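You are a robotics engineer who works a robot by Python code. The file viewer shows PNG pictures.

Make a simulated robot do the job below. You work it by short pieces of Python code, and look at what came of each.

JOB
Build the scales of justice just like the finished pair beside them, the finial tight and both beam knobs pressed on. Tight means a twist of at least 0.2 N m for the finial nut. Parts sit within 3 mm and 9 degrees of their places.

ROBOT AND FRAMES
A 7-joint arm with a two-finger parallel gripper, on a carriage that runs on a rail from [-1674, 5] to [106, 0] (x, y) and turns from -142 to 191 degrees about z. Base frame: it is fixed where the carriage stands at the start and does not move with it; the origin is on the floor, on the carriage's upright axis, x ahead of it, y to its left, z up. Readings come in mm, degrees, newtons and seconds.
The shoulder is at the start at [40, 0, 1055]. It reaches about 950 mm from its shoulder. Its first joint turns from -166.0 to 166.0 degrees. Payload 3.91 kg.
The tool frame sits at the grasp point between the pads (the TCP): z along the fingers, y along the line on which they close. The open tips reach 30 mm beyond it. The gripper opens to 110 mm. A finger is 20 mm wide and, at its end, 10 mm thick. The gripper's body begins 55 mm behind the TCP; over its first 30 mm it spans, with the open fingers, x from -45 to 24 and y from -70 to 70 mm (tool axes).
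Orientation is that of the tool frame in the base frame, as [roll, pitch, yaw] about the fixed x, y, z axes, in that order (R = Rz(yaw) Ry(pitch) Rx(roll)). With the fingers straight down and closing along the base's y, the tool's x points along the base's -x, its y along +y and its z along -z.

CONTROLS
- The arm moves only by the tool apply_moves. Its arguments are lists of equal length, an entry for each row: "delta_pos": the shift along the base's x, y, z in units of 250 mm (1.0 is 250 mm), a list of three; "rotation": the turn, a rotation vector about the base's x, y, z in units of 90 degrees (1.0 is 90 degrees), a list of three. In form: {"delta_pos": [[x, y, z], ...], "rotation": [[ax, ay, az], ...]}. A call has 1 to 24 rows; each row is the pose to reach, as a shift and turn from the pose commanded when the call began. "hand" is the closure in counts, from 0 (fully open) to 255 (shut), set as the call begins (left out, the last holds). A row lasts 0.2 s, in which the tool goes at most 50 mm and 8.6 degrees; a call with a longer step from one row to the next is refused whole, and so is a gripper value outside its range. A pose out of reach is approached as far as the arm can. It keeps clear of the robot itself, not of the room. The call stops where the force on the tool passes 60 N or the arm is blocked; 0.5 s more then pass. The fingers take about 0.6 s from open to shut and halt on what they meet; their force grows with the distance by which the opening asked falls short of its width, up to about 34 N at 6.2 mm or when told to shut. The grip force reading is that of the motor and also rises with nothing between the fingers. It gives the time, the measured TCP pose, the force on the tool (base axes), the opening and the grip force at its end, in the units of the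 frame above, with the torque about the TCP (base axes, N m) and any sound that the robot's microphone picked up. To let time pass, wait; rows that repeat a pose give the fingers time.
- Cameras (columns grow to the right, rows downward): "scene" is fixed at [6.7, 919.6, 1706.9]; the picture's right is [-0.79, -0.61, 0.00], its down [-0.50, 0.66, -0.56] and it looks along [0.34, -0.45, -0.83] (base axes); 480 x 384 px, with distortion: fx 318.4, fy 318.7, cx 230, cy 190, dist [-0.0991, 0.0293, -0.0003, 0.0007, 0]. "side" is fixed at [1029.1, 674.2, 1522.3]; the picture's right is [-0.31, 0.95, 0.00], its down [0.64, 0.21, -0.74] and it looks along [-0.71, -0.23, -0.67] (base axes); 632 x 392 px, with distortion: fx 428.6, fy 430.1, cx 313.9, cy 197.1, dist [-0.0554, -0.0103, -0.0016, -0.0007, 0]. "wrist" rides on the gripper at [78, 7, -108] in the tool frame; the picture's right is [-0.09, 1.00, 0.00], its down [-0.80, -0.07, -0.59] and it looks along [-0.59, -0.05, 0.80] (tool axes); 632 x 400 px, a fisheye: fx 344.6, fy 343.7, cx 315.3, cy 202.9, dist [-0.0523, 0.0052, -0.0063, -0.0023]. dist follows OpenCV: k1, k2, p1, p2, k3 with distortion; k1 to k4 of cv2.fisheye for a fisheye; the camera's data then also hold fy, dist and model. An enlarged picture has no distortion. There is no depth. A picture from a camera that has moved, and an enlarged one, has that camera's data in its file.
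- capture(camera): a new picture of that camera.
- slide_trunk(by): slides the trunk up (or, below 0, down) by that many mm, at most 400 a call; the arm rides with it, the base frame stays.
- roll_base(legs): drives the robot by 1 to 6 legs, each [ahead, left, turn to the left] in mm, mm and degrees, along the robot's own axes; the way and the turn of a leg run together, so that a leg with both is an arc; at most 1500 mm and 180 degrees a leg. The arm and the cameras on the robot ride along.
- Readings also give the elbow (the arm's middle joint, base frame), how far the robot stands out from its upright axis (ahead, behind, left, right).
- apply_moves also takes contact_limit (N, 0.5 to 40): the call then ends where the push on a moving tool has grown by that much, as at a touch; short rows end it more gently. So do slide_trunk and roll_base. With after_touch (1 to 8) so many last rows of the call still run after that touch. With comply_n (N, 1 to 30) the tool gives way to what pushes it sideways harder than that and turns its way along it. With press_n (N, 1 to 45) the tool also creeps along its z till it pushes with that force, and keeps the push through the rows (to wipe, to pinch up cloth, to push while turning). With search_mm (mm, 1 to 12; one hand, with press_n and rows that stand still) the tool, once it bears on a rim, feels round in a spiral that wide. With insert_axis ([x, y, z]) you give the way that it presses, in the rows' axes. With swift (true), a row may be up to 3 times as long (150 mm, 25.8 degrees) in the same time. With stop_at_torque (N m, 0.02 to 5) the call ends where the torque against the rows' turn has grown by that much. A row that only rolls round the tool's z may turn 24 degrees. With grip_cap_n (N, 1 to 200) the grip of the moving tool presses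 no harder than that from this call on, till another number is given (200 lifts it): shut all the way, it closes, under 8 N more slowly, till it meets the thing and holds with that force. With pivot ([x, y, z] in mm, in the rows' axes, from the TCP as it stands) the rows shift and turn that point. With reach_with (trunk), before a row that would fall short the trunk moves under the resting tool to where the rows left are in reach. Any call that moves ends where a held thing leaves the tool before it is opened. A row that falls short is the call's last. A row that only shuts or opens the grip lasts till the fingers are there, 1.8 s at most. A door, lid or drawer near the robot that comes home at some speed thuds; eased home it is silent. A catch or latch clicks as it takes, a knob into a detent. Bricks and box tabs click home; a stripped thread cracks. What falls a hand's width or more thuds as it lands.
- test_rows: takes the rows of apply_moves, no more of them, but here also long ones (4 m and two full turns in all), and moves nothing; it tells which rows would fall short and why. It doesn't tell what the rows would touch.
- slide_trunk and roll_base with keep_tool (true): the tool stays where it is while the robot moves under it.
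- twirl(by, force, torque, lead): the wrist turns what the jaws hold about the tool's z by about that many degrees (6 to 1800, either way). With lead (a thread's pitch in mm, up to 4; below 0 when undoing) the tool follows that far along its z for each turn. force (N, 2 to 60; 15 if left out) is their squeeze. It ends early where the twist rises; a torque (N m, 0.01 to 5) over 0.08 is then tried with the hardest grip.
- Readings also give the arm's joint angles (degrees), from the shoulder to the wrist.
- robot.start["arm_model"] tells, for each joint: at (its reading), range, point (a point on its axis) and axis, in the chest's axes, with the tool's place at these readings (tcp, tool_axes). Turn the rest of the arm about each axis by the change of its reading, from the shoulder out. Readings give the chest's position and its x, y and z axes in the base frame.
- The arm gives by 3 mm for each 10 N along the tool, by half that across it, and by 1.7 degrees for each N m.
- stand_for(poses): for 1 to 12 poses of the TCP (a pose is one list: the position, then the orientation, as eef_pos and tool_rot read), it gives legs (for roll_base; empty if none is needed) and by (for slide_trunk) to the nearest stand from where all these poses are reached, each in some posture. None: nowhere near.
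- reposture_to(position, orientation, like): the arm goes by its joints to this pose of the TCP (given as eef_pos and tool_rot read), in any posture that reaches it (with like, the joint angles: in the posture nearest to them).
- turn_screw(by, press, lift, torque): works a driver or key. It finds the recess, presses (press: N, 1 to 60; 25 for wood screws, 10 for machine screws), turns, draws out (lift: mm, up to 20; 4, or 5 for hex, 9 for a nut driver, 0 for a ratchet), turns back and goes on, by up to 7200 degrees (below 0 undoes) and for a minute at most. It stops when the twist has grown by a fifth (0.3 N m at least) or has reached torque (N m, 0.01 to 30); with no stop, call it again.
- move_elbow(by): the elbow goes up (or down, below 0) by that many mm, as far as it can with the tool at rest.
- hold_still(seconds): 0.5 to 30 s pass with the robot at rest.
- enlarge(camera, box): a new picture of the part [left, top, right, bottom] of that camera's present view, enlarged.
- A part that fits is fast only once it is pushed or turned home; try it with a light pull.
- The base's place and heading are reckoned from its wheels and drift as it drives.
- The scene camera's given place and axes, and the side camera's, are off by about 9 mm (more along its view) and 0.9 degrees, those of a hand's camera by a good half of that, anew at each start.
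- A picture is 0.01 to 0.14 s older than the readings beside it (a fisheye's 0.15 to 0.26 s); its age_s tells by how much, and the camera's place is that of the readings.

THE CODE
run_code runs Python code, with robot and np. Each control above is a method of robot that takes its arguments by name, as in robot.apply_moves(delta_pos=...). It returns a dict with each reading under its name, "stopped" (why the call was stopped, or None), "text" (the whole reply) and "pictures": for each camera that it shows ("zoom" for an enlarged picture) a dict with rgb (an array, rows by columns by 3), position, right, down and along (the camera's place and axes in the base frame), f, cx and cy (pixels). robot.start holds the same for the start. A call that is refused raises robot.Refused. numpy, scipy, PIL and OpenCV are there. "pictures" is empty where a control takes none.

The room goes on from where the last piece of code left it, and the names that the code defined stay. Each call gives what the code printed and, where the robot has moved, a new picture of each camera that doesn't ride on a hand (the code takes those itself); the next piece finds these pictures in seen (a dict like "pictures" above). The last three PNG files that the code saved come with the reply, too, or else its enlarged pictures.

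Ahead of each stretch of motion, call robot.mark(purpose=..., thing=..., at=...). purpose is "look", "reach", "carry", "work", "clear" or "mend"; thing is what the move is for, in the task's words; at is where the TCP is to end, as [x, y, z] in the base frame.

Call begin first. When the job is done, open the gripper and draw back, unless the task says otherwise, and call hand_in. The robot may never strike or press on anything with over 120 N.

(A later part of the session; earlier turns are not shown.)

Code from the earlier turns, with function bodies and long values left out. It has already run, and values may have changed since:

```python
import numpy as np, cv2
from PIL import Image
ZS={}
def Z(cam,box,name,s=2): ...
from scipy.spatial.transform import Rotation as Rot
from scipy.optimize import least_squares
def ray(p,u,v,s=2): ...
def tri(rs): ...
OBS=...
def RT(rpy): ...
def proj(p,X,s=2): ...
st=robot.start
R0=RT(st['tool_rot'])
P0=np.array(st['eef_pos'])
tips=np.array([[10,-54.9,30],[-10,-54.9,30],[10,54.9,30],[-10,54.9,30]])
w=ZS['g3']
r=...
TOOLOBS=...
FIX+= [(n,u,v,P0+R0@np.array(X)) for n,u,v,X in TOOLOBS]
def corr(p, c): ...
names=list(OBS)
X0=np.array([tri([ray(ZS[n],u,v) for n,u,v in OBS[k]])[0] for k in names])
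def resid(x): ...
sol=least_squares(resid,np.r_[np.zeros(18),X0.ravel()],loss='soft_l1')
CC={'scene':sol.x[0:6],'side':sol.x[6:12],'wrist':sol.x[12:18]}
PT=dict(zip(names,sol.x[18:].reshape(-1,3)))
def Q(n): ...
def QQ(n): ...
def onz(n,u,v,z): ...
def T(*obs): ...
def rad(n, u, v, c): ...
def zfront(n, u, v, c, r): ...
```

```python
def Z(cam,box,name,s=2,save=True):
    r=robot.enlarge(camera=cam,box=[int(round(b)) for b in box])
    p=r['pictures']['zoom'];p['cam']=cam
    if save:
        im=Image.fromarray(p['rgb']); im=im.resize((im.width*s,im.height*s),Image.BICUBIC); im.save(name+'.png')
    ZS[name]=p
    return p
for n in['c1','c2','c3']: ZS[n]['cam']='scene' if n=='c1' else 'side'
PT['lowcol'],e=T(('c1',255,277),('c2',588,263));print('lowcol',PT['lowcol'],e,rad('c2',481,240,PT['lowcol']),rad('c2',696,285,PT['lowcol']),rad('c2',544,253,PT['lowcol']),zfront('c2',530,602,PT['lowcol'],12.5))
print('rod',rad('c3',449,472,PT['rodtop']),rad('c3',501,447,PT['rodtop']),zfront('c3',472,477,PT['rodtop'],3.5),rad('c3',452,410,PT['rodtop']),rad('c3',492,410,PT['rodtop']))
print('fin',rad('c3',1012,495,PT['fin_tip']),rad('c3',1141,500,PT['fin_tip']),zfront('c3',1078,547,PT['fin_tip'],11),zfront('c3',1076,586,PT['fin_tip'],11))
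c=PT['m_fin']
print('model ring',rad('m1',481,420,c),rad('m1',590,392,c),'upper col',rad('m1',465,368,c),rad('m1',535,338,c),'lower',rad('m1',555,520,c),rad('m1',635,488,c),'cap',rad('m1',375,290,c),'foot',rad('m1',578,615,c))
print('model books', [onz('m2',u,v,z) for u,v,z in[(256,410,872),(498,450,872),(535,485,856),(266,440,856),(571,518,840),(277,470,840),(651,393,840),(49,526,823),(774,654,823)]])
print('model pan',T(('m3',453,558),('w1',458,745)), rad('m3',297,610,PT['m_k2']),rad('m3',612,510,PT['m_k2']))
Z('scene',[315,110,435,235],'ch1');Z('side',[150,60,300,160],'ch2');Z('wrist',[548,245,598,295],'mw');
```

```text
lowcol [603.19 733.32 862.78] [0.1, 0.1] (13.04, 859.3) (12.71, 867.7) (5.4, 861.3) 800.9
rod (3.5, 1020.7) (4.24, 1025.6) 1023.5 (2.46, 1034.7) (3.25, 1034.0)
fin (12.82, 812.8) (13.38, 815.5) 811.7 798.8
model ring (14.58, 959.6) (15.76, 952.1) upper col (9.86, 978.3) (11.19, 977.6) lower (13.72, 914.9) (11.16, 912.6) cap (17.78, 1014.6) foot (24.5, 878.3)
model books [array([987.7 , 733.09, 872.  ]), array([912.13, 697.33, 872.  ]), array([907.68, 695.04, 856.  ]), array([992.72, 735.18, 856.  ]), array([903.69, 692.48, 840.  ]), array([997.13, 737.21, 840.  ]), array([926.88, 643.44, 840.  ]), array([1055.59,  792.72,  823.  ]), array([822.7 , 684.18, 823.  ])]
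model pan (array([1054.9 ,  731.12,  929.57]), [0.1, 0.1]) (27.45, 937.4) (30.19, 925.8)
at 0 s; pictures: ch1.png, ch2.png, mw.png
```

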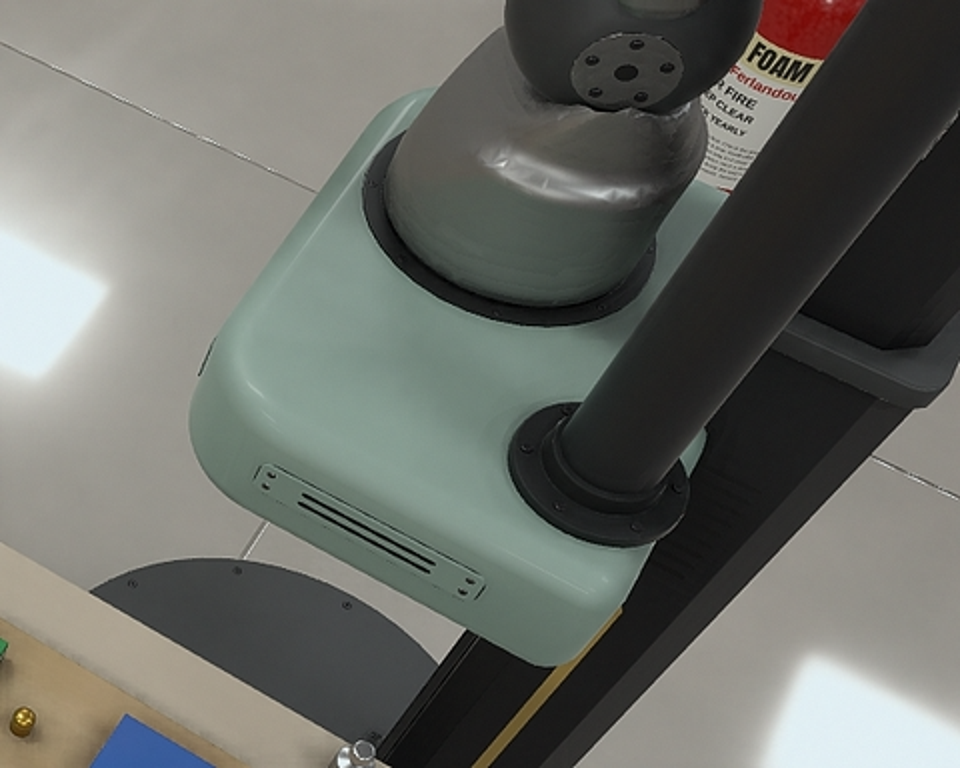

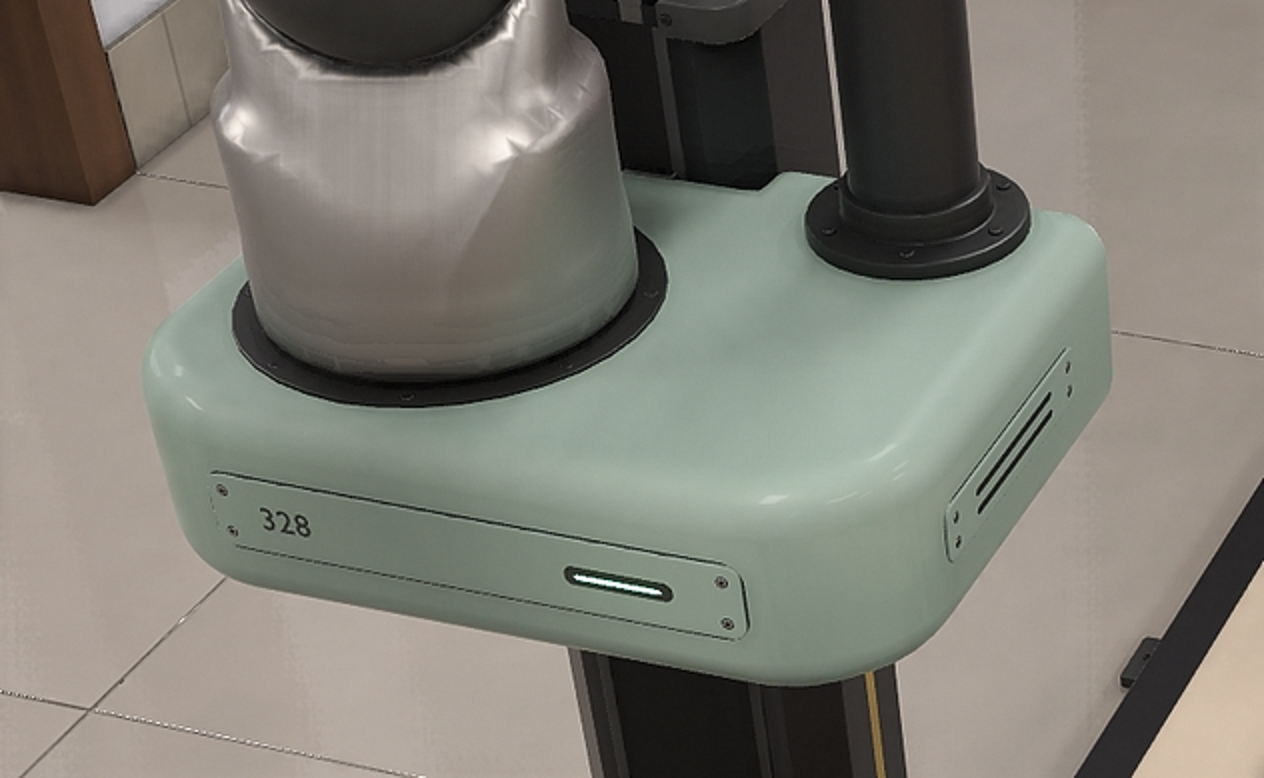

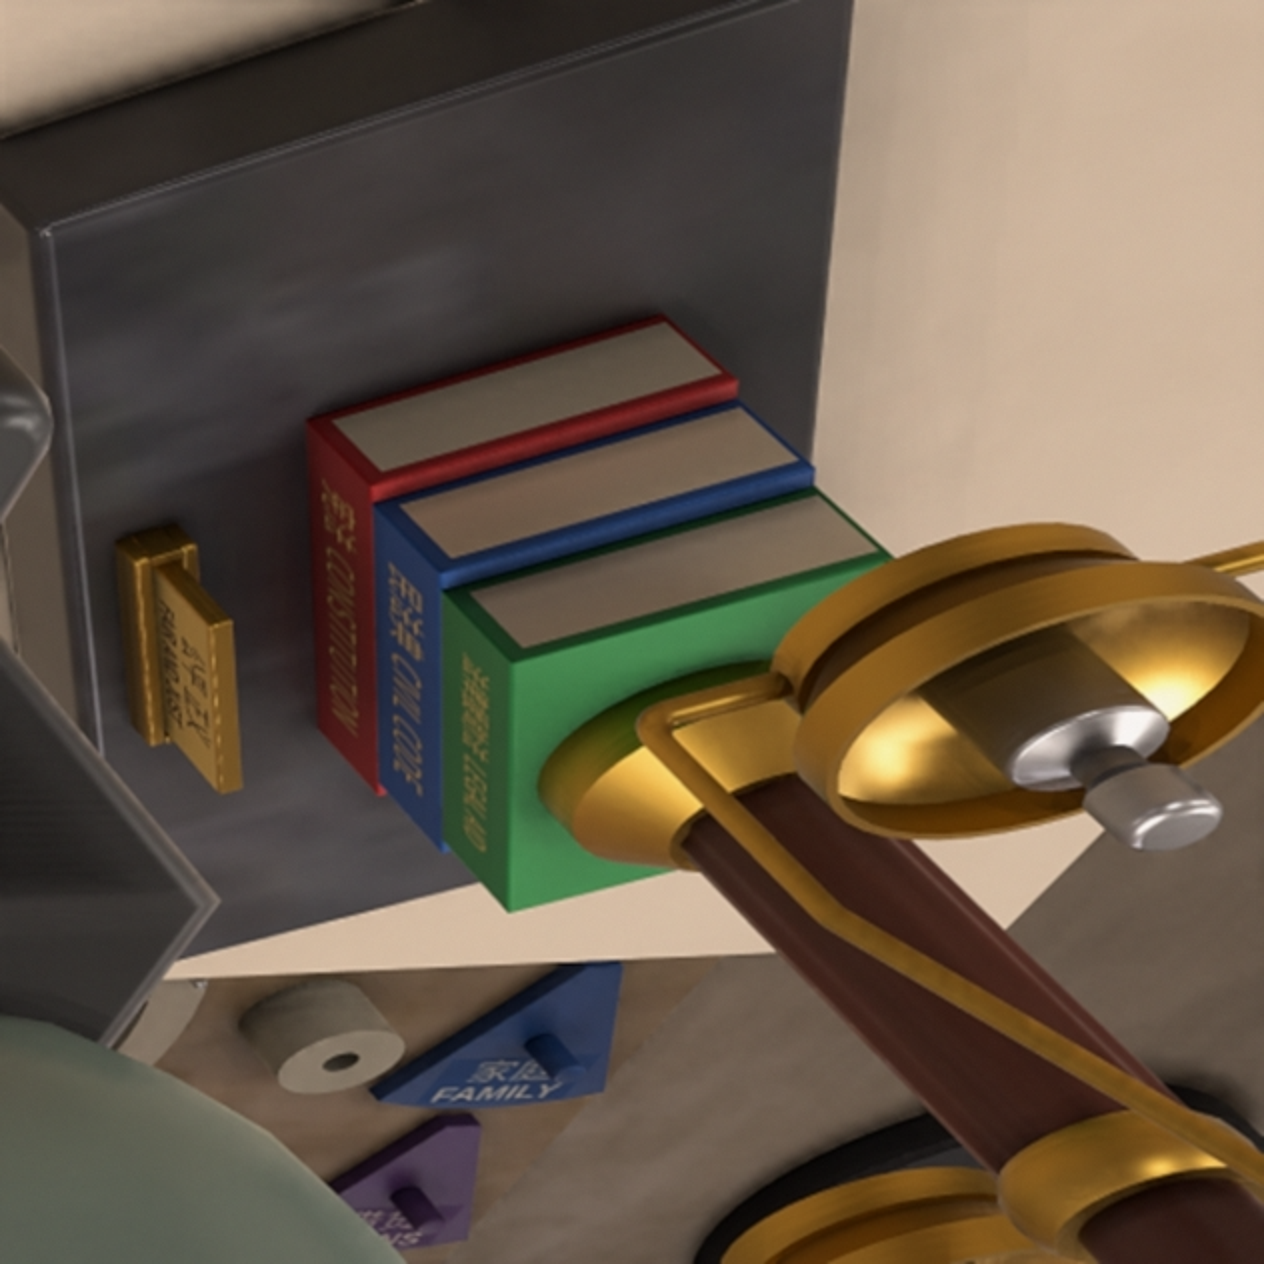

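```python
def Rtool(az,th):
    a,t=np.radians([az,th])
    z=np.array([np.sin(t)*np.cos(a),np.sin(t)*np.sin(a),-np.cos(t)])
    x=-np.array([np.cos(t)*np.cos(a),np.cos(t)*np.sin(a),np.sin(t)])
    return np.stack([x,np.cross(z,x),z],1)
def rpy(R): return Rot.from_matrix(R).as_euler('xyz',degrees=True)
print(robot.stand_for(poses=[[661,519.5,1075]+list(rpy(Rtool(50,0)))])['text'])
robot.mark(purpose='reach',thing='red book',at=[302,450,1227])
r=robot.slide_trunk(by=85);print(r['text'])
r=robot.roll_base(legs=[[106,0,0],[0,0,55]]);print(r['text'])
LAST=r
```

```text
legs: None
by: None
t: 1.6
eef_pos: [481.6, 98.4, 1226.4]
tool_rot: [-179.9, -0.1, -180.0]
contact_force: [0.4, 0.7, 0.0]
wrist_torque: [0.02, 0.02, 0.0]
width: 109.8
finger_force: 0.0
joint angles: [-18.0, 9.4, -6.2, 99.1, 1.1, 71.5, 11.5]
elbow: [137.3, 28.4, 1511.1]
trunk travel left (down, up): [-585.0, 5.0]
robot x, y, heading: [-0.1, -0.2, 0.3]
stands out: [528.0, 1884.0, 277.0, 209.0]
chest position: [0.6, 0.8, 1141.0]
chest axes: [[1.0, 0.0, 0.0], [0.0, 1.0, 0.0], [0.0, 0.0, 1.0]]
t: 5.7
eef_pos: [295.8, 453.6, 1226.5]
tool_rot: [180.0, 0.1, -124.3]
contact_force: [-0.9, 0.0, 0.1]
wrist_torque: [0.0, -0.04, 0.0]
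width: 109.8
finger_force: 0.1
joint angles: [-18.0, 9.4, -6.2, 99.1, 1.1, 71.6, 11.5]
elbow: [159.7, 126.9, 1509.9]
trunk travel left (down, up): [-586.0, 4.0]
robot x, y, heading: [103.1, 2.0, 55.7]
stands out: [528.0, 1213.0, 1713.0, 240.0]
chest position: [105.1, 0.3, 1141.2]
chest axes: [[0.5633, 0.8263, -0.0001], [-0.8263, 0.5633, -0.0001], [0.0, 0.0002, 1.0]]
at 6 s; pictures: scene, side
```

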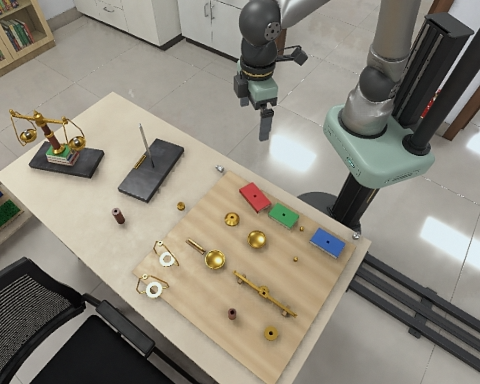

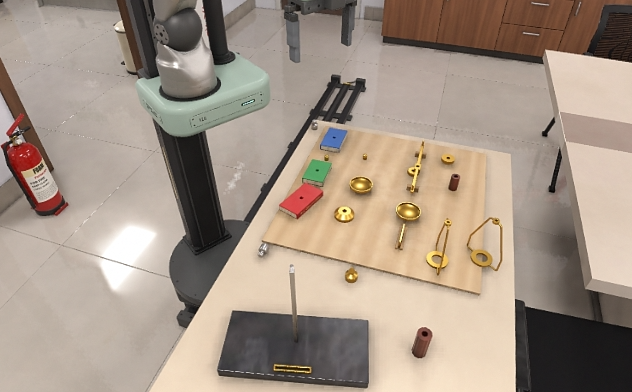

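```python
def cur(): return np.array(LAST['eef_pos'],float),RT(LAST['tool_rot'])
def test(poses,verbose=True):
    P,R=cur()
    dp=[list((np.array(p)-P)/250) for p,_ in poses]
    dr=[list(Rot.from_matrix(Rm@R.T).as_rotvec()/(np.pi/2)) for _,Rm in poses]
    r=robot.test_rows(delta_pos=dp,rotation=dr)
    if verbose: print(r['text'])
    return r
for z in [1050,1060,1075]:
    print('finial',z);test([([661,519.5,z],Rtool(50,0))])
print('red');test([([310,402,900],Rtool(161.6,45)),([312,401,838],Rtool(161.6,45)),([400,420,1000],Rtool(140,45)),([664,505,1075],Rtool(103,45)),([664,505,853],Rtool(103,45))])
print('blue');test([([12,409,900],Rtool(0,45)),([12,409,838],Rtool(0,45)),([300,420,1000],Rtool(50,45)),([664,505,1075],Rtool(103,45))])
print('lowcol');test([([595,722,900],Rtool(56,45)),([595,722,850],Rtool(56,45)),([595,722,1000],Rtool(56,45)),([664,505,1110],Rtool(103,45))])
VIEWS={0:(P0,R0)}
def wview(k):
    VIEWS[k]=cur()
r=robot.capture(camera='wrist');p=r['pictures']['wrist'];Image.fromarray(p['rgb']).save('w.png')
P,R=cur();print(R.T@(p['position']-P),R.T@p['right'],R.T@p['down'],R.T@p['along'])
```

```text
finial 1050
every row is in reach
finial 1060
every row is in reach
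finial 1075
every row is in reach
red
every row is in reach
blue
every row is in reach
lowcol
every row is in reach
[  77.58    7.71 -109.14] [-0.09  1.    0.  ] [-0.8  -0.07 -0.59] [-0.59 -0.05  0.81]
at 6 s; pictures: scene, side, w.png
```

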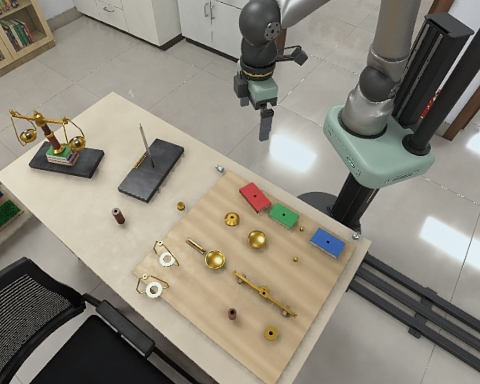

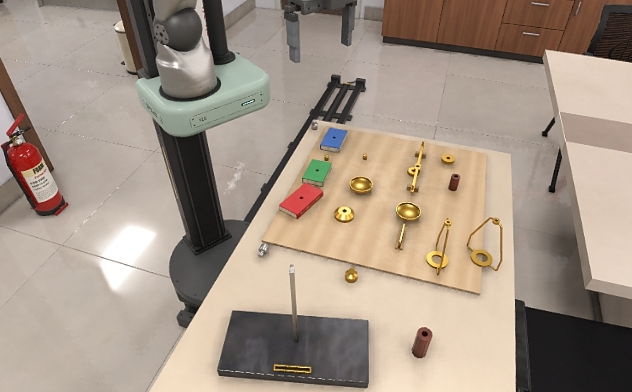

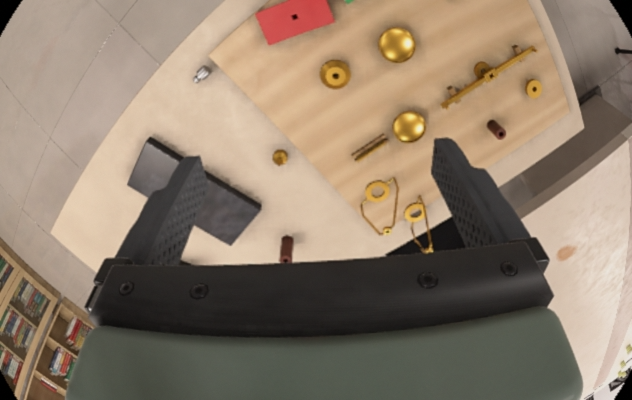

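```python
VIEWS[1]=cur()
for n,b in [('v1a',[185,0,375,180]),('v1b',[345,100,465,260]),('v1c',[435,30,555,150])]:
    Z('wrist',b,n)['view']=1
    print(n,{k:np.round(proj(Q(n),PT[k])[0]).tolist() for k in PT if (np.abs(proj(Q(n),PT[k])[0]-632)<632).all()})
```

```text
v1a {'red_hole': [736.0, 233.0], 'red_c1': [482.0, 189.0], 'red_c2': [587.0, 438.0], 'red_c3': [983.0, 270.0], 'green_c2': [1071.0, 125.0], 'foot': [982.0, 651.0], 'fin_tip': [666.0, 1177.0], 'board1': [208.0, 473.0]}
v1b {'pin1': [936.0, 75.0], 'h1top': [432.0, 1024.0], 'h2top': [764.0, 1185.0], 'h1ring': [360.0, 738.0], 'h2ring': [649.0, 890.0], 'pan2': [613.0, 253.0]}
v1c {'beam_hole': [454.0, 637.0], 'pin1': [86.0, 911.0], 'pin2': [944.0, 340.0], 'upcol': [479.0, 1052.0], 'cap': [840.0, 680.0]}
at 6 s; pictures: v1a.png, v1b.png, v1c.png
```

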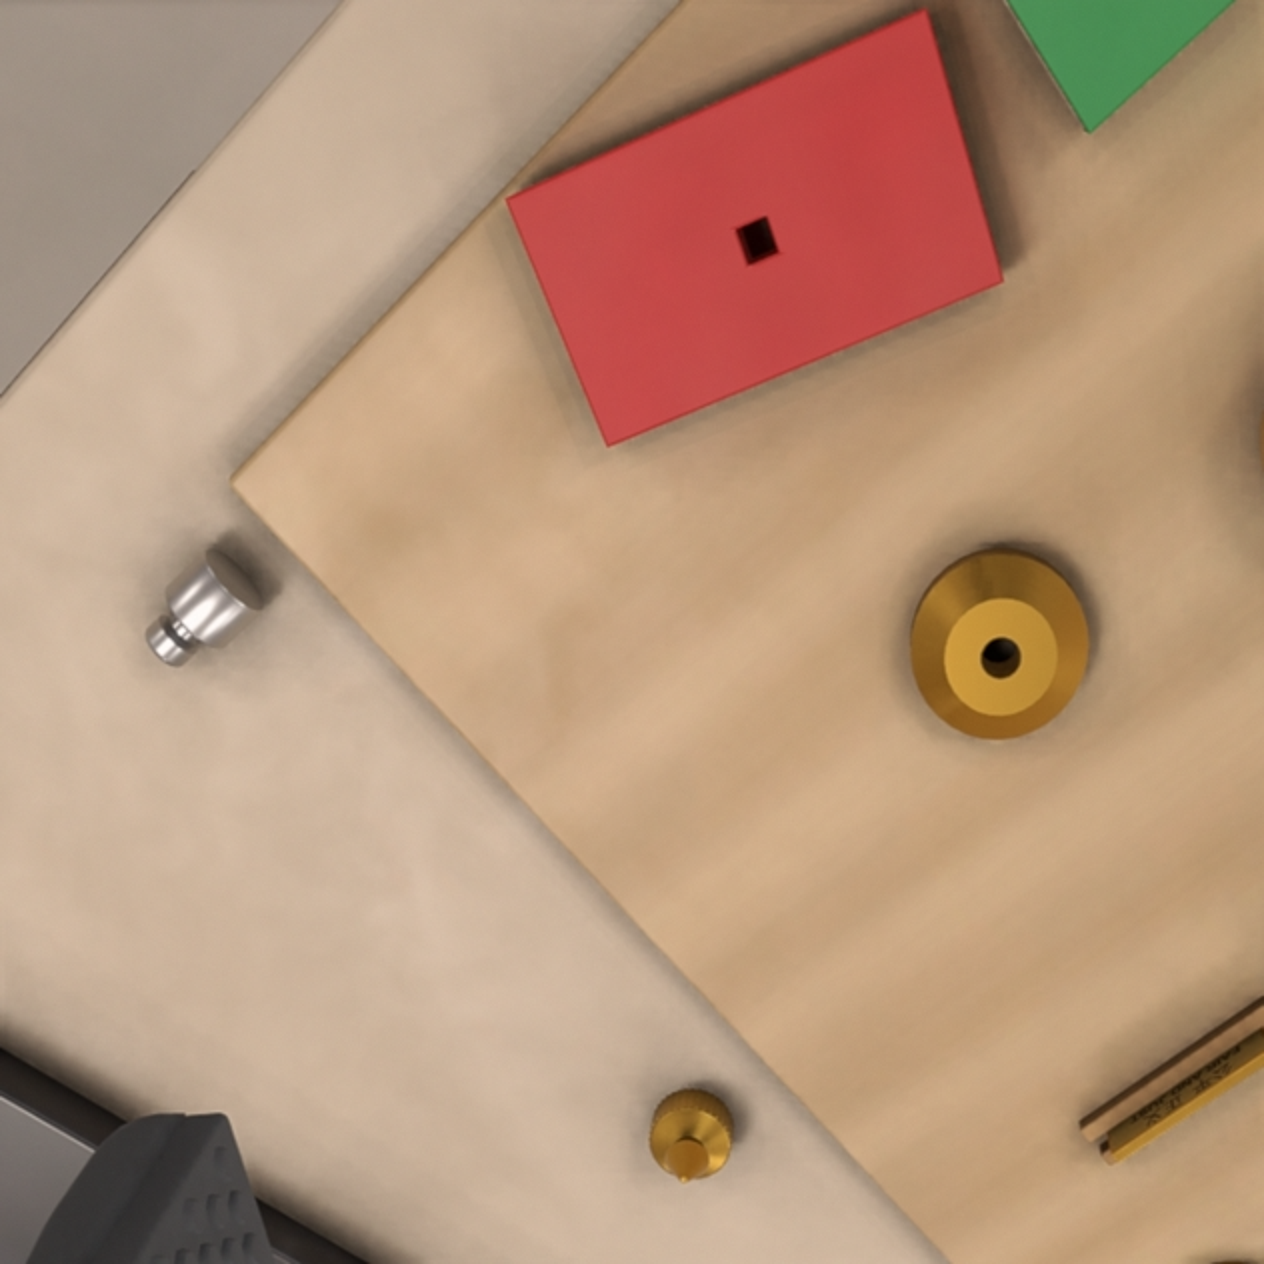

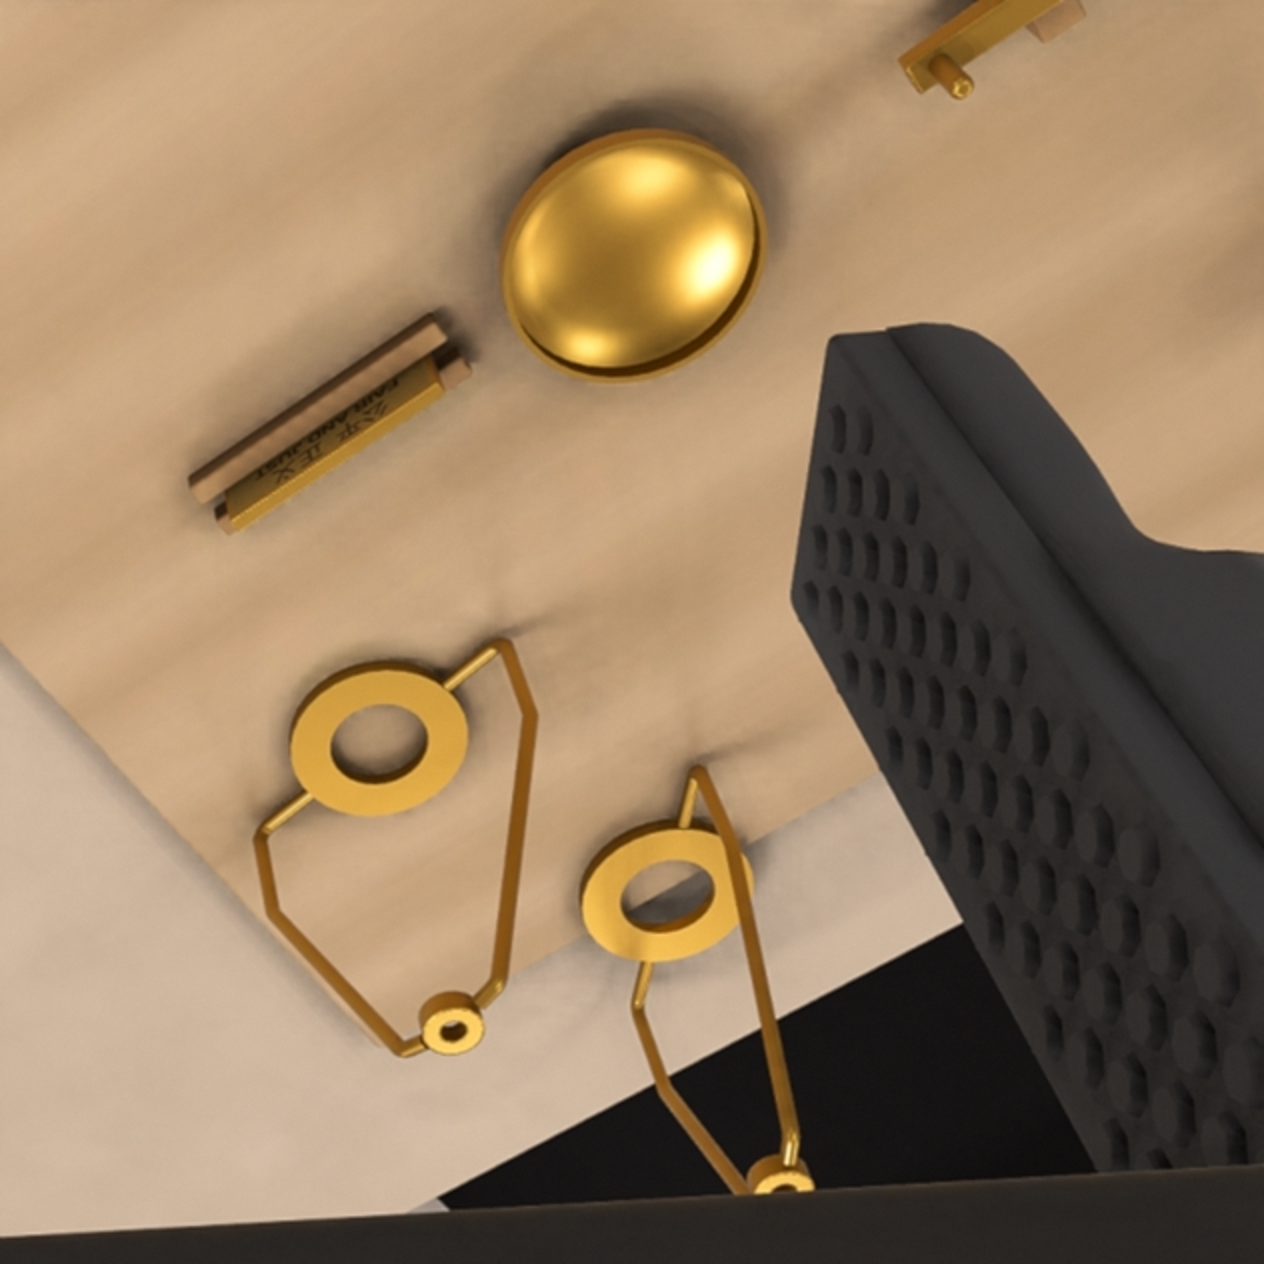

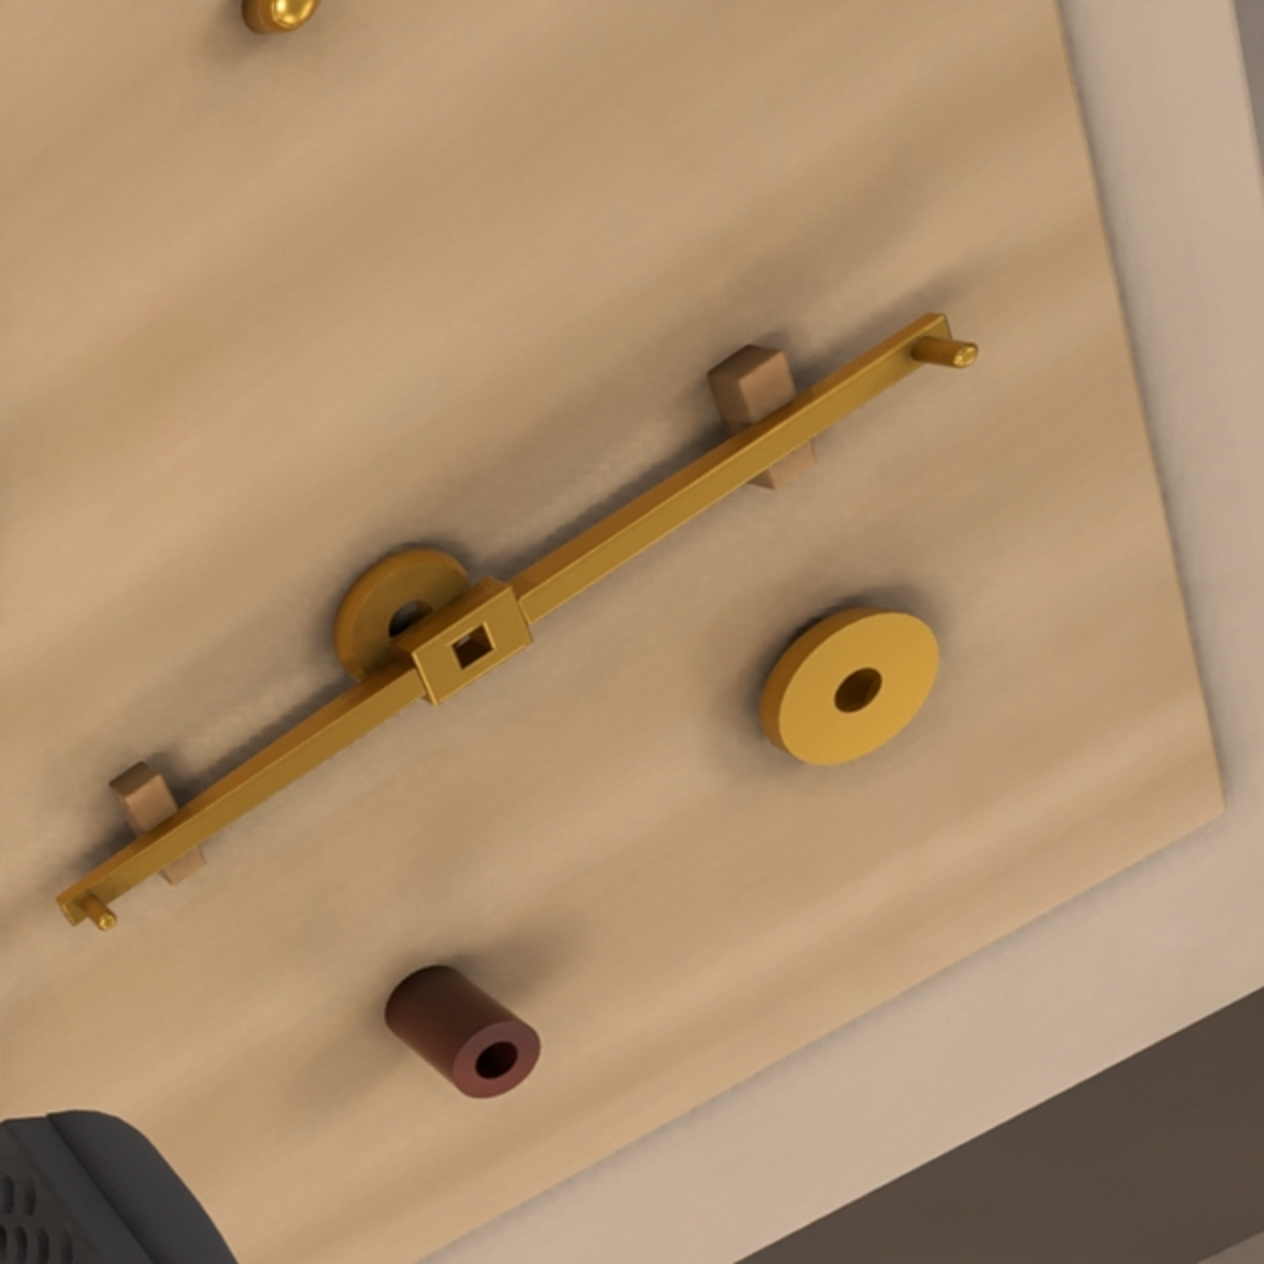

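```python
def addobs(n,d):
    for k,(u,v) in d.items(): OBS.setdefault(k,[]).append((n,u,v))
addobs('v1a',dict(red_hole=(757.5,241),red_c1=(506,199),red_c2=(608,447),red_c3=(1004,281),red_c4=(927,9),green_c2=(1089,133),foot=(1000.5,657.5),fin_tip=(683,1179),board1=(231,482)))
addobs('v1b',dict(pin1=(962,88),h1top=(453.5,1030),h1ring=(379,743),h2ring=(667.5,896),pan2=(637,260)))
addobs('v1c',dict(beam_hole=(472.5,646),pin1=(107,921),pin2=(968,354),upcol=(496.5,1060),cap=(858,690)))
OBS['lowcol']=[('c1',255,277),('c2',588,263)]
OBS['rodtop'].append(('c3',471,405));OBS['fin_tip'].append(('c3',1081,423))
def camR(p):
    Rm=np.stack([p['right'],p['down'],p['along']],1);U,_,Vt=np.linalg.svd(Rm);return U@Vt
VCAM={0:(ZS['g3']['position'],camR(ZS['g3'])),1:(ZS['v1a']['position'],camR(ZS['v1a']))}
TOOLOBS=[('g4',734,364,[10,-54.9,30]),('g4',891,848,[-10,-54.9,30]),('g5',443,371,[10,54.9,30]),('g5',367,886,[-10,54.9,30])]
TIPOBS=[('g1',599,640,0,tips[0]),('g1',557,667,0,tips[1]),('g2',500,491,0,tips[0]),('g2',455,475,0,tips[1])]
PLANES=[['red_hole','red_c1','red_c2','red_c3','red_c4'],['green_hole','green_c1','green_c2','green_c3','green_c4'],['blue_hole','blue_c1','blue_c2','blue_c3','blue_c4'],['base1','base2','base3','base4','m_b1','m_b2'],['board1','board2'],['knob1','knob2'],['pan1','pan2'],['h1top','h2top'],['m_k1','m_k2'],['m_w1','m_w2']]
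def rv(c): return Rot.from_rotvec(np.radians(c)).as_matrix()
def nominal():
    ts=[VIEWS[k][1].T@(VCAM[k][0]-VIEWS[k][0]) for k in VIEWS]
    Rn=Rot.from_matrix([VIEWS[k][1].T@VCAM[k][1] for k in VIEWS]).mean().as_matrix()
    t=np.clip(np.mean(ts,0),np.array([78,7,-108])-.5,np.array([78,7,-108])+.5)
    return t,Rn
def setcam(p,pos,Rm):
    q=dict(p);q['position']=pos;q['right'],q['down'],q['along']=Rm.T;return q
def BA(verbose=True):
    global CC,PT,MOUNT,TRUE,NOM
    names=[k for k in OBS if len({(ZS[n]['cam'],ZS[n].get('view')) for n,_,_ in OBS[k]})>1];vs=sorted(VIEWS);NOM=tn,Rn=nominal()
    base={c:next(p for p in ZS.values() if p['cam']==c) for c in('scene','side')}
    bR={c:camR(base[c]) for c in base}
    ob=[(i,n,u,v) for i,k in enumerate(names) for n,u,v in OBS[k]]
    def cams(x):
        C={c:(base[c]['position']+bR[c]@x[i:i+3],bR[c]@rv(x[i+3:i+6])) for c,i in(('scene',0),('side',6))}
        tm,Rm=tn+x[12:15],Rn@rv(x[15:18]);TR={}
        for j,k in enumerate(vs):
            d=x[18+6*j:24+6*j];P,R=VIEWS[k];TR[k]=(P+d[:3],rv(d[3:])@R);C[k]=(TR[k][0]+TR[k][1]@tm,TR[k][1]@Rm)
        return C,TR,(tm,Rm)
    def pj(C,n,X):
        p=ZS[n];pos,Rm=C[p['cam']] if p['cam']!='wrist' else C[p['view']]
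        c=(X-pos)@Rm;return np.array([(p['cx']+p['f']*c[0]/c[2]+.5)*2-.5,(p['cy']+p['f']*c[1]/c[2]+.5)*2-.5]),c[2]/p['f']/2
    n0=18+6*len(vs)
    def res(x):
        C,TR,_=cams(x);Xs=x[n0:].reshape(-1,3);X=dict(zip(names,Xs));r=[]
        for i,n,u,v in ob:
            uv,sc=pj(C,n,Xs[i]);r+=list((uv-[u,v])/np.hypot(1.0,0.12/sc))
        for n,u,v,Xt in TOOLOBS:
            P,R=TR[ZS[n]['view']];uv,sc=pj(C,n,P+R@np.array(Xt));r+=list((uv-[u,v])/np.hypot(1.5,0.3/sc))
        for n,u,v,k,Xt in TIPOBS:
            P,R=TR[k];uv,sc=pj(C,n,P+R@np.array(Xt));r+=list((uv-[u,v])/np.hypot(1.5,0.4/sc))
        r+=list(x[0:3]/10)+list(x[3:6]/.9)+list(x[6:9]/10)+list(x[9:12]/.9)+list(x[12:15]/3)+list(x[15:18]/.35)
        for j,k in enumerate(vs):
            d=x[18+6*j:24+6*j];P,R=TR[k]
            sp=np.array([6,6,.8]) if k==0 else .7;sr=np.array([.12,.12,.8]) if k==0 else .12
            r+=list(d[:3]/sp)+list(d[3:]/sr)
            r+=list((P+R@tn-VCAM[k][0])/sp)+list(np.degrees(Rot.from_matrix(R@Rn@VCAM[k][1].T).as_rotvec())/sr)
        r+=list((X['rodtop']-X['rodbot'])[:2]/.7)+list((X['h1top']-X['h1ring'])[:2]/.4)+list((X['h2top']-X['h2ring'])[:2]/.4)
        for g in PLANES:
            zz=np.array([X[k][2] for k in g]);r+=list((zz-zz.mean())/.3)
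        return np.array(r)
    x0=np.r_[np.zeros(n0),np.array([PT[k] if k in PT else T(*OBS[k])[0] for k in names]).ravel()]
    s=least_squares(res,x0,loss='soft_l1',x_scale='jac',max_nfev=40)
    CC,TRUE,MOUNT=cams(s.x);PT.update(dict(zip(names,s.x[n0:].reshape(-1,3))))
    if verbose:
        print('rms',np.sqrt(np.mean(s.fun**2)));print(s.x[:n0].reshape(-1,6))
        print('bad',[(names[i],n,np.round(pj(CC,n,PT[names[i]])[0]-[u,v],1).tolist()) for i,n,u,v in ob if np.abs(pj(CC,n,PT[names[i]])[0]-[u,v]).max()>3.5])
BA()
def Q(n):
    p=ZS[n]
    if p['cam']!='wrist': return setcam(p,*CC[p['cam']])
    k=p['view']
    if k in CC: return setcam(p,*CC[k])
    P,R=p['tool'];return setcam(p,P+R@MOUNT[0],R@MOUNT[1])
for k in PT: print(k,PT[k],end='; ')
```

```text
rms 0.7678409984593814
[[-2.93 -2.75  4.07  0.22  0.1   0.59]
 [ 2.19 -2.76  7.98  0.33 -0.11  0.22]
 [ 0.1  -1.71  0.17  0.1   0.12 -0.17]
 [-3.26  3.88  0.65  0.09 -0.05  0.01]
 [ 0.06  0.36  0.16 -0.13 -0.01  0.01]]
bad [('red_c2', 's1', [0.7, 4.6]), ('base2', 'b1', [-6.0, -0.3]), ('slot2', 'w2', [-1.7, 4.2])]
red_hole [297.11 407.13 827.31]; red_c1 [336.7  364.25 826.96]; red_c2 [354.39 416.5  827.05]; red_c3 [257.23 449.54 827.19]; red_c4 [239.48 397.87 827.11]; green_hole [183.33 411.58 827.29]; green_c1 [224.87 384.04 827.16]; green_c2 [224.76 439.04 827.2 ]; green_c3 [141.72 439.96 827.25]; green_c4 [141.63 384.55 827.24]; blue_hole [ 24.94 412.01 828.11]; blue_c1 [ 70.81 384.68 828.02]; blue_c2 [ 71.17 440.55 828.09]; blue_c3 [-21.02 440.33 828.1 ]; blue_c4 [-21.58 384.92 828.06]; foot [309.42 517.61 827.79]; fin_tip [475.78 576.77 839.87]; beam_hole [ 95.15 659.24 833.63]; pin1 [194.29 658.71 847.79]; pin2 [ -3.89 659.46 847.88]; upcol [131.36 755.98 851.25]; cap [ 22.41 733.64 825.63]; h1top [382.59 741.91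 927.88]; h2top [349.31 833.04 927.89]; h1ring [382.57 741.98 816.09]; h2ring [349.4  833.13 816.26]; w1top [-37.03 333.57 833.89]; knob1 [113.63 415.58 825.16]; knob2 [ 77.74 514.29 825.16]; pan1 [204.11 533.12 828.22]; pan2 [264.85 660.39 828.2 ]; board1 [439.06 361.86 810.4 ]; board2 [-53.15 362.73 810.61]; rodtop [ 656.81  521.2  1036.41]; base1 [632.96 385.1  824.75]; base2 [576.82 633.14 824.6 ]; base3 [692.14 659.98 825.1 ]; base4 [747.9  411.35 825.02]; rodbot [657.33 521.26 826.29]; slot1 [721.34 503.85 831.06]; slot2 [706.87 565.55 831.5 ]; m_fin [ 957.84  690.56 1061.42]; m_k1 [ 866.89  649.24 1045.47]; m_k2 [1046.41  732.99 1045.45]; m_w1 [867.6  648.34 950.74]; m_w2 [1047.28  732.79  950.6 ]; m_b1 [869.45 577.6  825.  ]; m_b2 [819.2  684.35 824.64]; lowcol [599.66 734.25 864.75];
at 6 s; pictures: none, as the robot has not moved
```

```python
from scipy.spatial.transform import Slerp
CMD=[TRUE[1][0].copy(),TRUE[1][1].copy()]
LOG=[]
def hand_for(w): return int(np.clip(round(255*(1-w/110)),0,255))
def mkpath(wps,smooth=2.0,start=None):
    # wps: (P,R,mm_per_row[,deg_per_row]); returns list of poses
    P,R=start or CMD;Ps=[np.array(P,float)];Rs=[R];ts=[0.]
    for w in wps:
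        p=np.array(w[0],float);Rm=Rs[-1] if w[1] is None else w[1];v=w[2] if len(w)>2 else 45;a=w[3] if len(w)>3 else 8
        ang=np.degrees(Rot.from_matrix(Rm@Rs[-1].T).magnitude())
        ts.append(ts[-1]+max(np.linalg.norm(p-Ps[-1])/v,ang/a,1e-3));Ps.append(p);Rs.append(Rm)
    ts=np.array(ts);Ps=np.array(Ps);sl=Slerp(ts,Rot.from_matrix(Rs));Tt=ts[-1]+smooth;n=int(np.ceil(Tt-1e-6));out=[]
    for i in range(1,n+1):
        t=i*Tt/n;tt=np.clip(np.linspace(t-smooth,t,21),0,ts[-1])
        out.append((np.array([np.interp(tt,ts,Ps[:,k]).mean() for k in range(3)]),sl(tt).mean().as_matrix()))
    out[-1]=(Ps[-1],Rs[-1]);return out
def show(r):
    P,R=np.array(r['eef_pos']),RT(r['tool_rot'])
    print('t',r['t'],'pos',P,'-cmd',P-CMD[0],'rot-cmd',np.degrees(Rot.from_matrix(R@CMD[1].T).as_rotvec()),'F',r['contact_force'],'T',r['wrist_torque'],'w',r['width'],r['finger_force'],'J',r['joint angles'],'trunk',r['chest position'][2],'STOP' if r['stopped'] else '',r['stopped'] or '')
    known=('t:','eef_pos','tool_rot','contact_force','wrist_torque','width','finger_force','joint angles','elbow','trunk travel','robot x','stands out','chest')
    ex=[l for l in r['text'].split('\n') if not l.startswith(known)]
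    if ex: print('   >>',ex)
def rows(poses,**kw):
    global LAST
    P,R=CMD
    dp=[[float(x) for x in (np.array(p)-P)/250] for p,_ in poses]
    dr=[[float(x) for x in Rot.from_matrix(Rm@R.T).as_rotvec()/(np.pi/2)] for _,Rm in poses]
    r=robot.apply_moves(delta_pos=dp,rotation=dr,**kw);LAST=r
    if r['stopped'] or any(k in kw for k in('press_n','comply_n','search_mm')):
        CMD[0],CMD[1]=np.array(r['eef_pos'],float),(RT(r['tool_rot']) if 'comply_n' in kw else poses[-1][1])
    else: CMD[0],CMD[1]=np.array(poses[-1][0],float),poses[-1][1]
    LOG.append((r['t'],CMD[0].copy(),np.array(r['eef_pos'])));show(r);return r
def go(wps,width=None,smooth=2.0,**kw):
    ps=mkpath(wps,smooth)
    if width is not None: kw['hand']=hand_for(width)
    nch=int(np.ceil(len(ps)/24));sz=int(np.ceil(len(ps)/nch))
    for i in range(0,len(ps),sz):
        r=rows(ps[i:i+sz],**kw)
        if r['stopped']: break
    return r
CORN=np.array([10,0,30.])
def tcp(pt,R,local=CORN): return np.array(pt,float)-R@np.array(local,float)
def pixraw(cam,X):
    p=robot.start['pictures'][cam]
    if cam=='wrist':
        P,R=CMD;c=(np.array(X)-(P+R@NOM[0]))@(R@NOM[1])
        P,R=CMD;c=(np.array(X)-(P+R@MOUNT[0]))@(R@MOUNT[1])
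        r=np.hypot(c[0],c[1]);th=np.arctan2(r,c[2]);k=p['dist'];td=th*(1+k[0]*th**2+k[1]*th**4+k[2]*th**6+k[3]*th**8)
        return np.array([p['cx']+p['f']*td*c[0]/max(r,1e-9),p['cy']+p['fy']*td*c[1]/max(r,1e-9)]),np.linalg.norm(c)
    pos,Rm=CC[cam];c=(np.array(X)-pos)@Rm;x,y=c[:2]/c[2];r2=x*x+y*y;k=p['dist'];g=1+k[0]*r2+k[1]*r2*r2
    return np.array([p['cx']+p['f']*x*g,p['cy']+p['fy']*y*g]),c[2]
VID=[1]
def newview():
    VID[0]+=1;return VID[0]
def look(cam,X,size,name,s=2,view=None,save=True):
    uv,d=pixraw(cam,X);p=robot.start['pictures'][cam];H,W=p['rgb'].shape[:2];h=size/2/d*p['f']
    hw,hh=(h,h) if cam=='wrist' else (h*W/H,h)
    box=[max(0,uv[0]-hw),max(0,uv[1]-hh),min(W,uv[0]+hw),min(H,uv[1]+hh)]
    q=Z(cam,box,name,s,save)
    if cam=='wrist': q['view']=view;q['tool']=(CMD[0].copy(),CMD[1].copy());q['read']=cur()
    return q
def useview(n):
    p=ZS[n];VIEWS[p['view']]=p['read'];VCAM[p['view']]=(p['position'],camR(p))
def preds(n):
    H,W=ZS[n]['rgb'].shape[:2];q=Q(n)
    print(n,{k:np.round(proj(q,PT[k])[0]).tolist() for k in PT if (PT[k]-q['position'])@q['along']>0 and (np.abs(proj(q,PT[k])[0]-[W,H])<[W,H]).all()})
def bookaz(c):
    a=(PT[c+'_c3']+PT[c+'_c4']-PT[c+'_c1']-PT[c+'_c2']);return np.degrees(np.arctan2(a[1],a[0]))
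print([bookaz(c) for c in('red','green','blue')])
a=PT['base2']+PT['base3']-PT['base1']-PT['base4'];AZ=np.degrees(np.arctan2(a[1],a[0]));print('base az',AZ)
Rg=Rtool(bookaz('red'),45);Pg=tcp([*PT['red_hole'][:2],812.5],Rg)
robot.mark(purpose='reach',thing='red book',at=[float(x) for x in Pg])
go([(Pg+[0,0,55],Rg)],width=76)
v=newview();look('wrist',PT['red_hole']+[-10,5,0],260,'v2a',view=v);preds('v2a')
look('side',PT['red_hole']+[0,0,25],150,'v2s');look('scene',PT['red_hole']+[0,0,25],170,'v2c');
```

```text
[np.float64(161.07079066148745), np.float64(179.50680685218313), np.float64(179.99239805427737)]
base az 102.69601674500362
t 9.3 pos [310.7 403.2 895.6] -cmd [ 0.21  0.66 -0.18] rot-cmd [-0.17 -0.05 -0.13] F [0.2, -0.2, 1.1] T [0.0, -0.05, -0.01] w 76.0 0.1 J [22.4, 48.4, 14.3, 114.4, 40.0, 48.2, -151.1] trunk 1141.4  
   >> ["joints allow a turn about the tool's z of: [340.0, -110.0]"]
v2a {'red_hole': [652.0, 533.0], 'red_c1': [775.0, 371.0], 'red_c2': [497.0, 400.0], 'red_c3': [592.0, 614.0], 'red_c4': [734.0, 602.0], 'green_hole': [736.0, 653.0], 'green_c1': [777.0, 609.0], 'green_c2': [650.0, 636.0], 'green_c3': [706.0, 684.0], 'green_c4': [804.0, 667.0], 'blue_hole': [788.0, 718.0], 'blue_c1': [819.0, 698.0], 'blue_c2': [736.0, 711.0], 'blue_c3': [763.0, 733.0], 'blue_c4': [831.0, 724.0], 'foot': [343.0, 602.0], 'beam_hole': [462.0, 751.0], 'pin1': [350.0, 752.0], 'pin2': [535.0, 780.0], 'upcol': [333.0, 781.0], 'cap': [454.0, 762.0], 'w1top': [901.0, 726.0], 'knob1': [758.0, 686.0], 'knob2': [635.0, 720.0], 'pan1': [503.0, 685.0], 'pan2': [225.0, 697.0], 'board2': [860.0, 707.0]}
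at 9 s; pictures: scene, side, v2a.png, v2s.png, v2c.png
```

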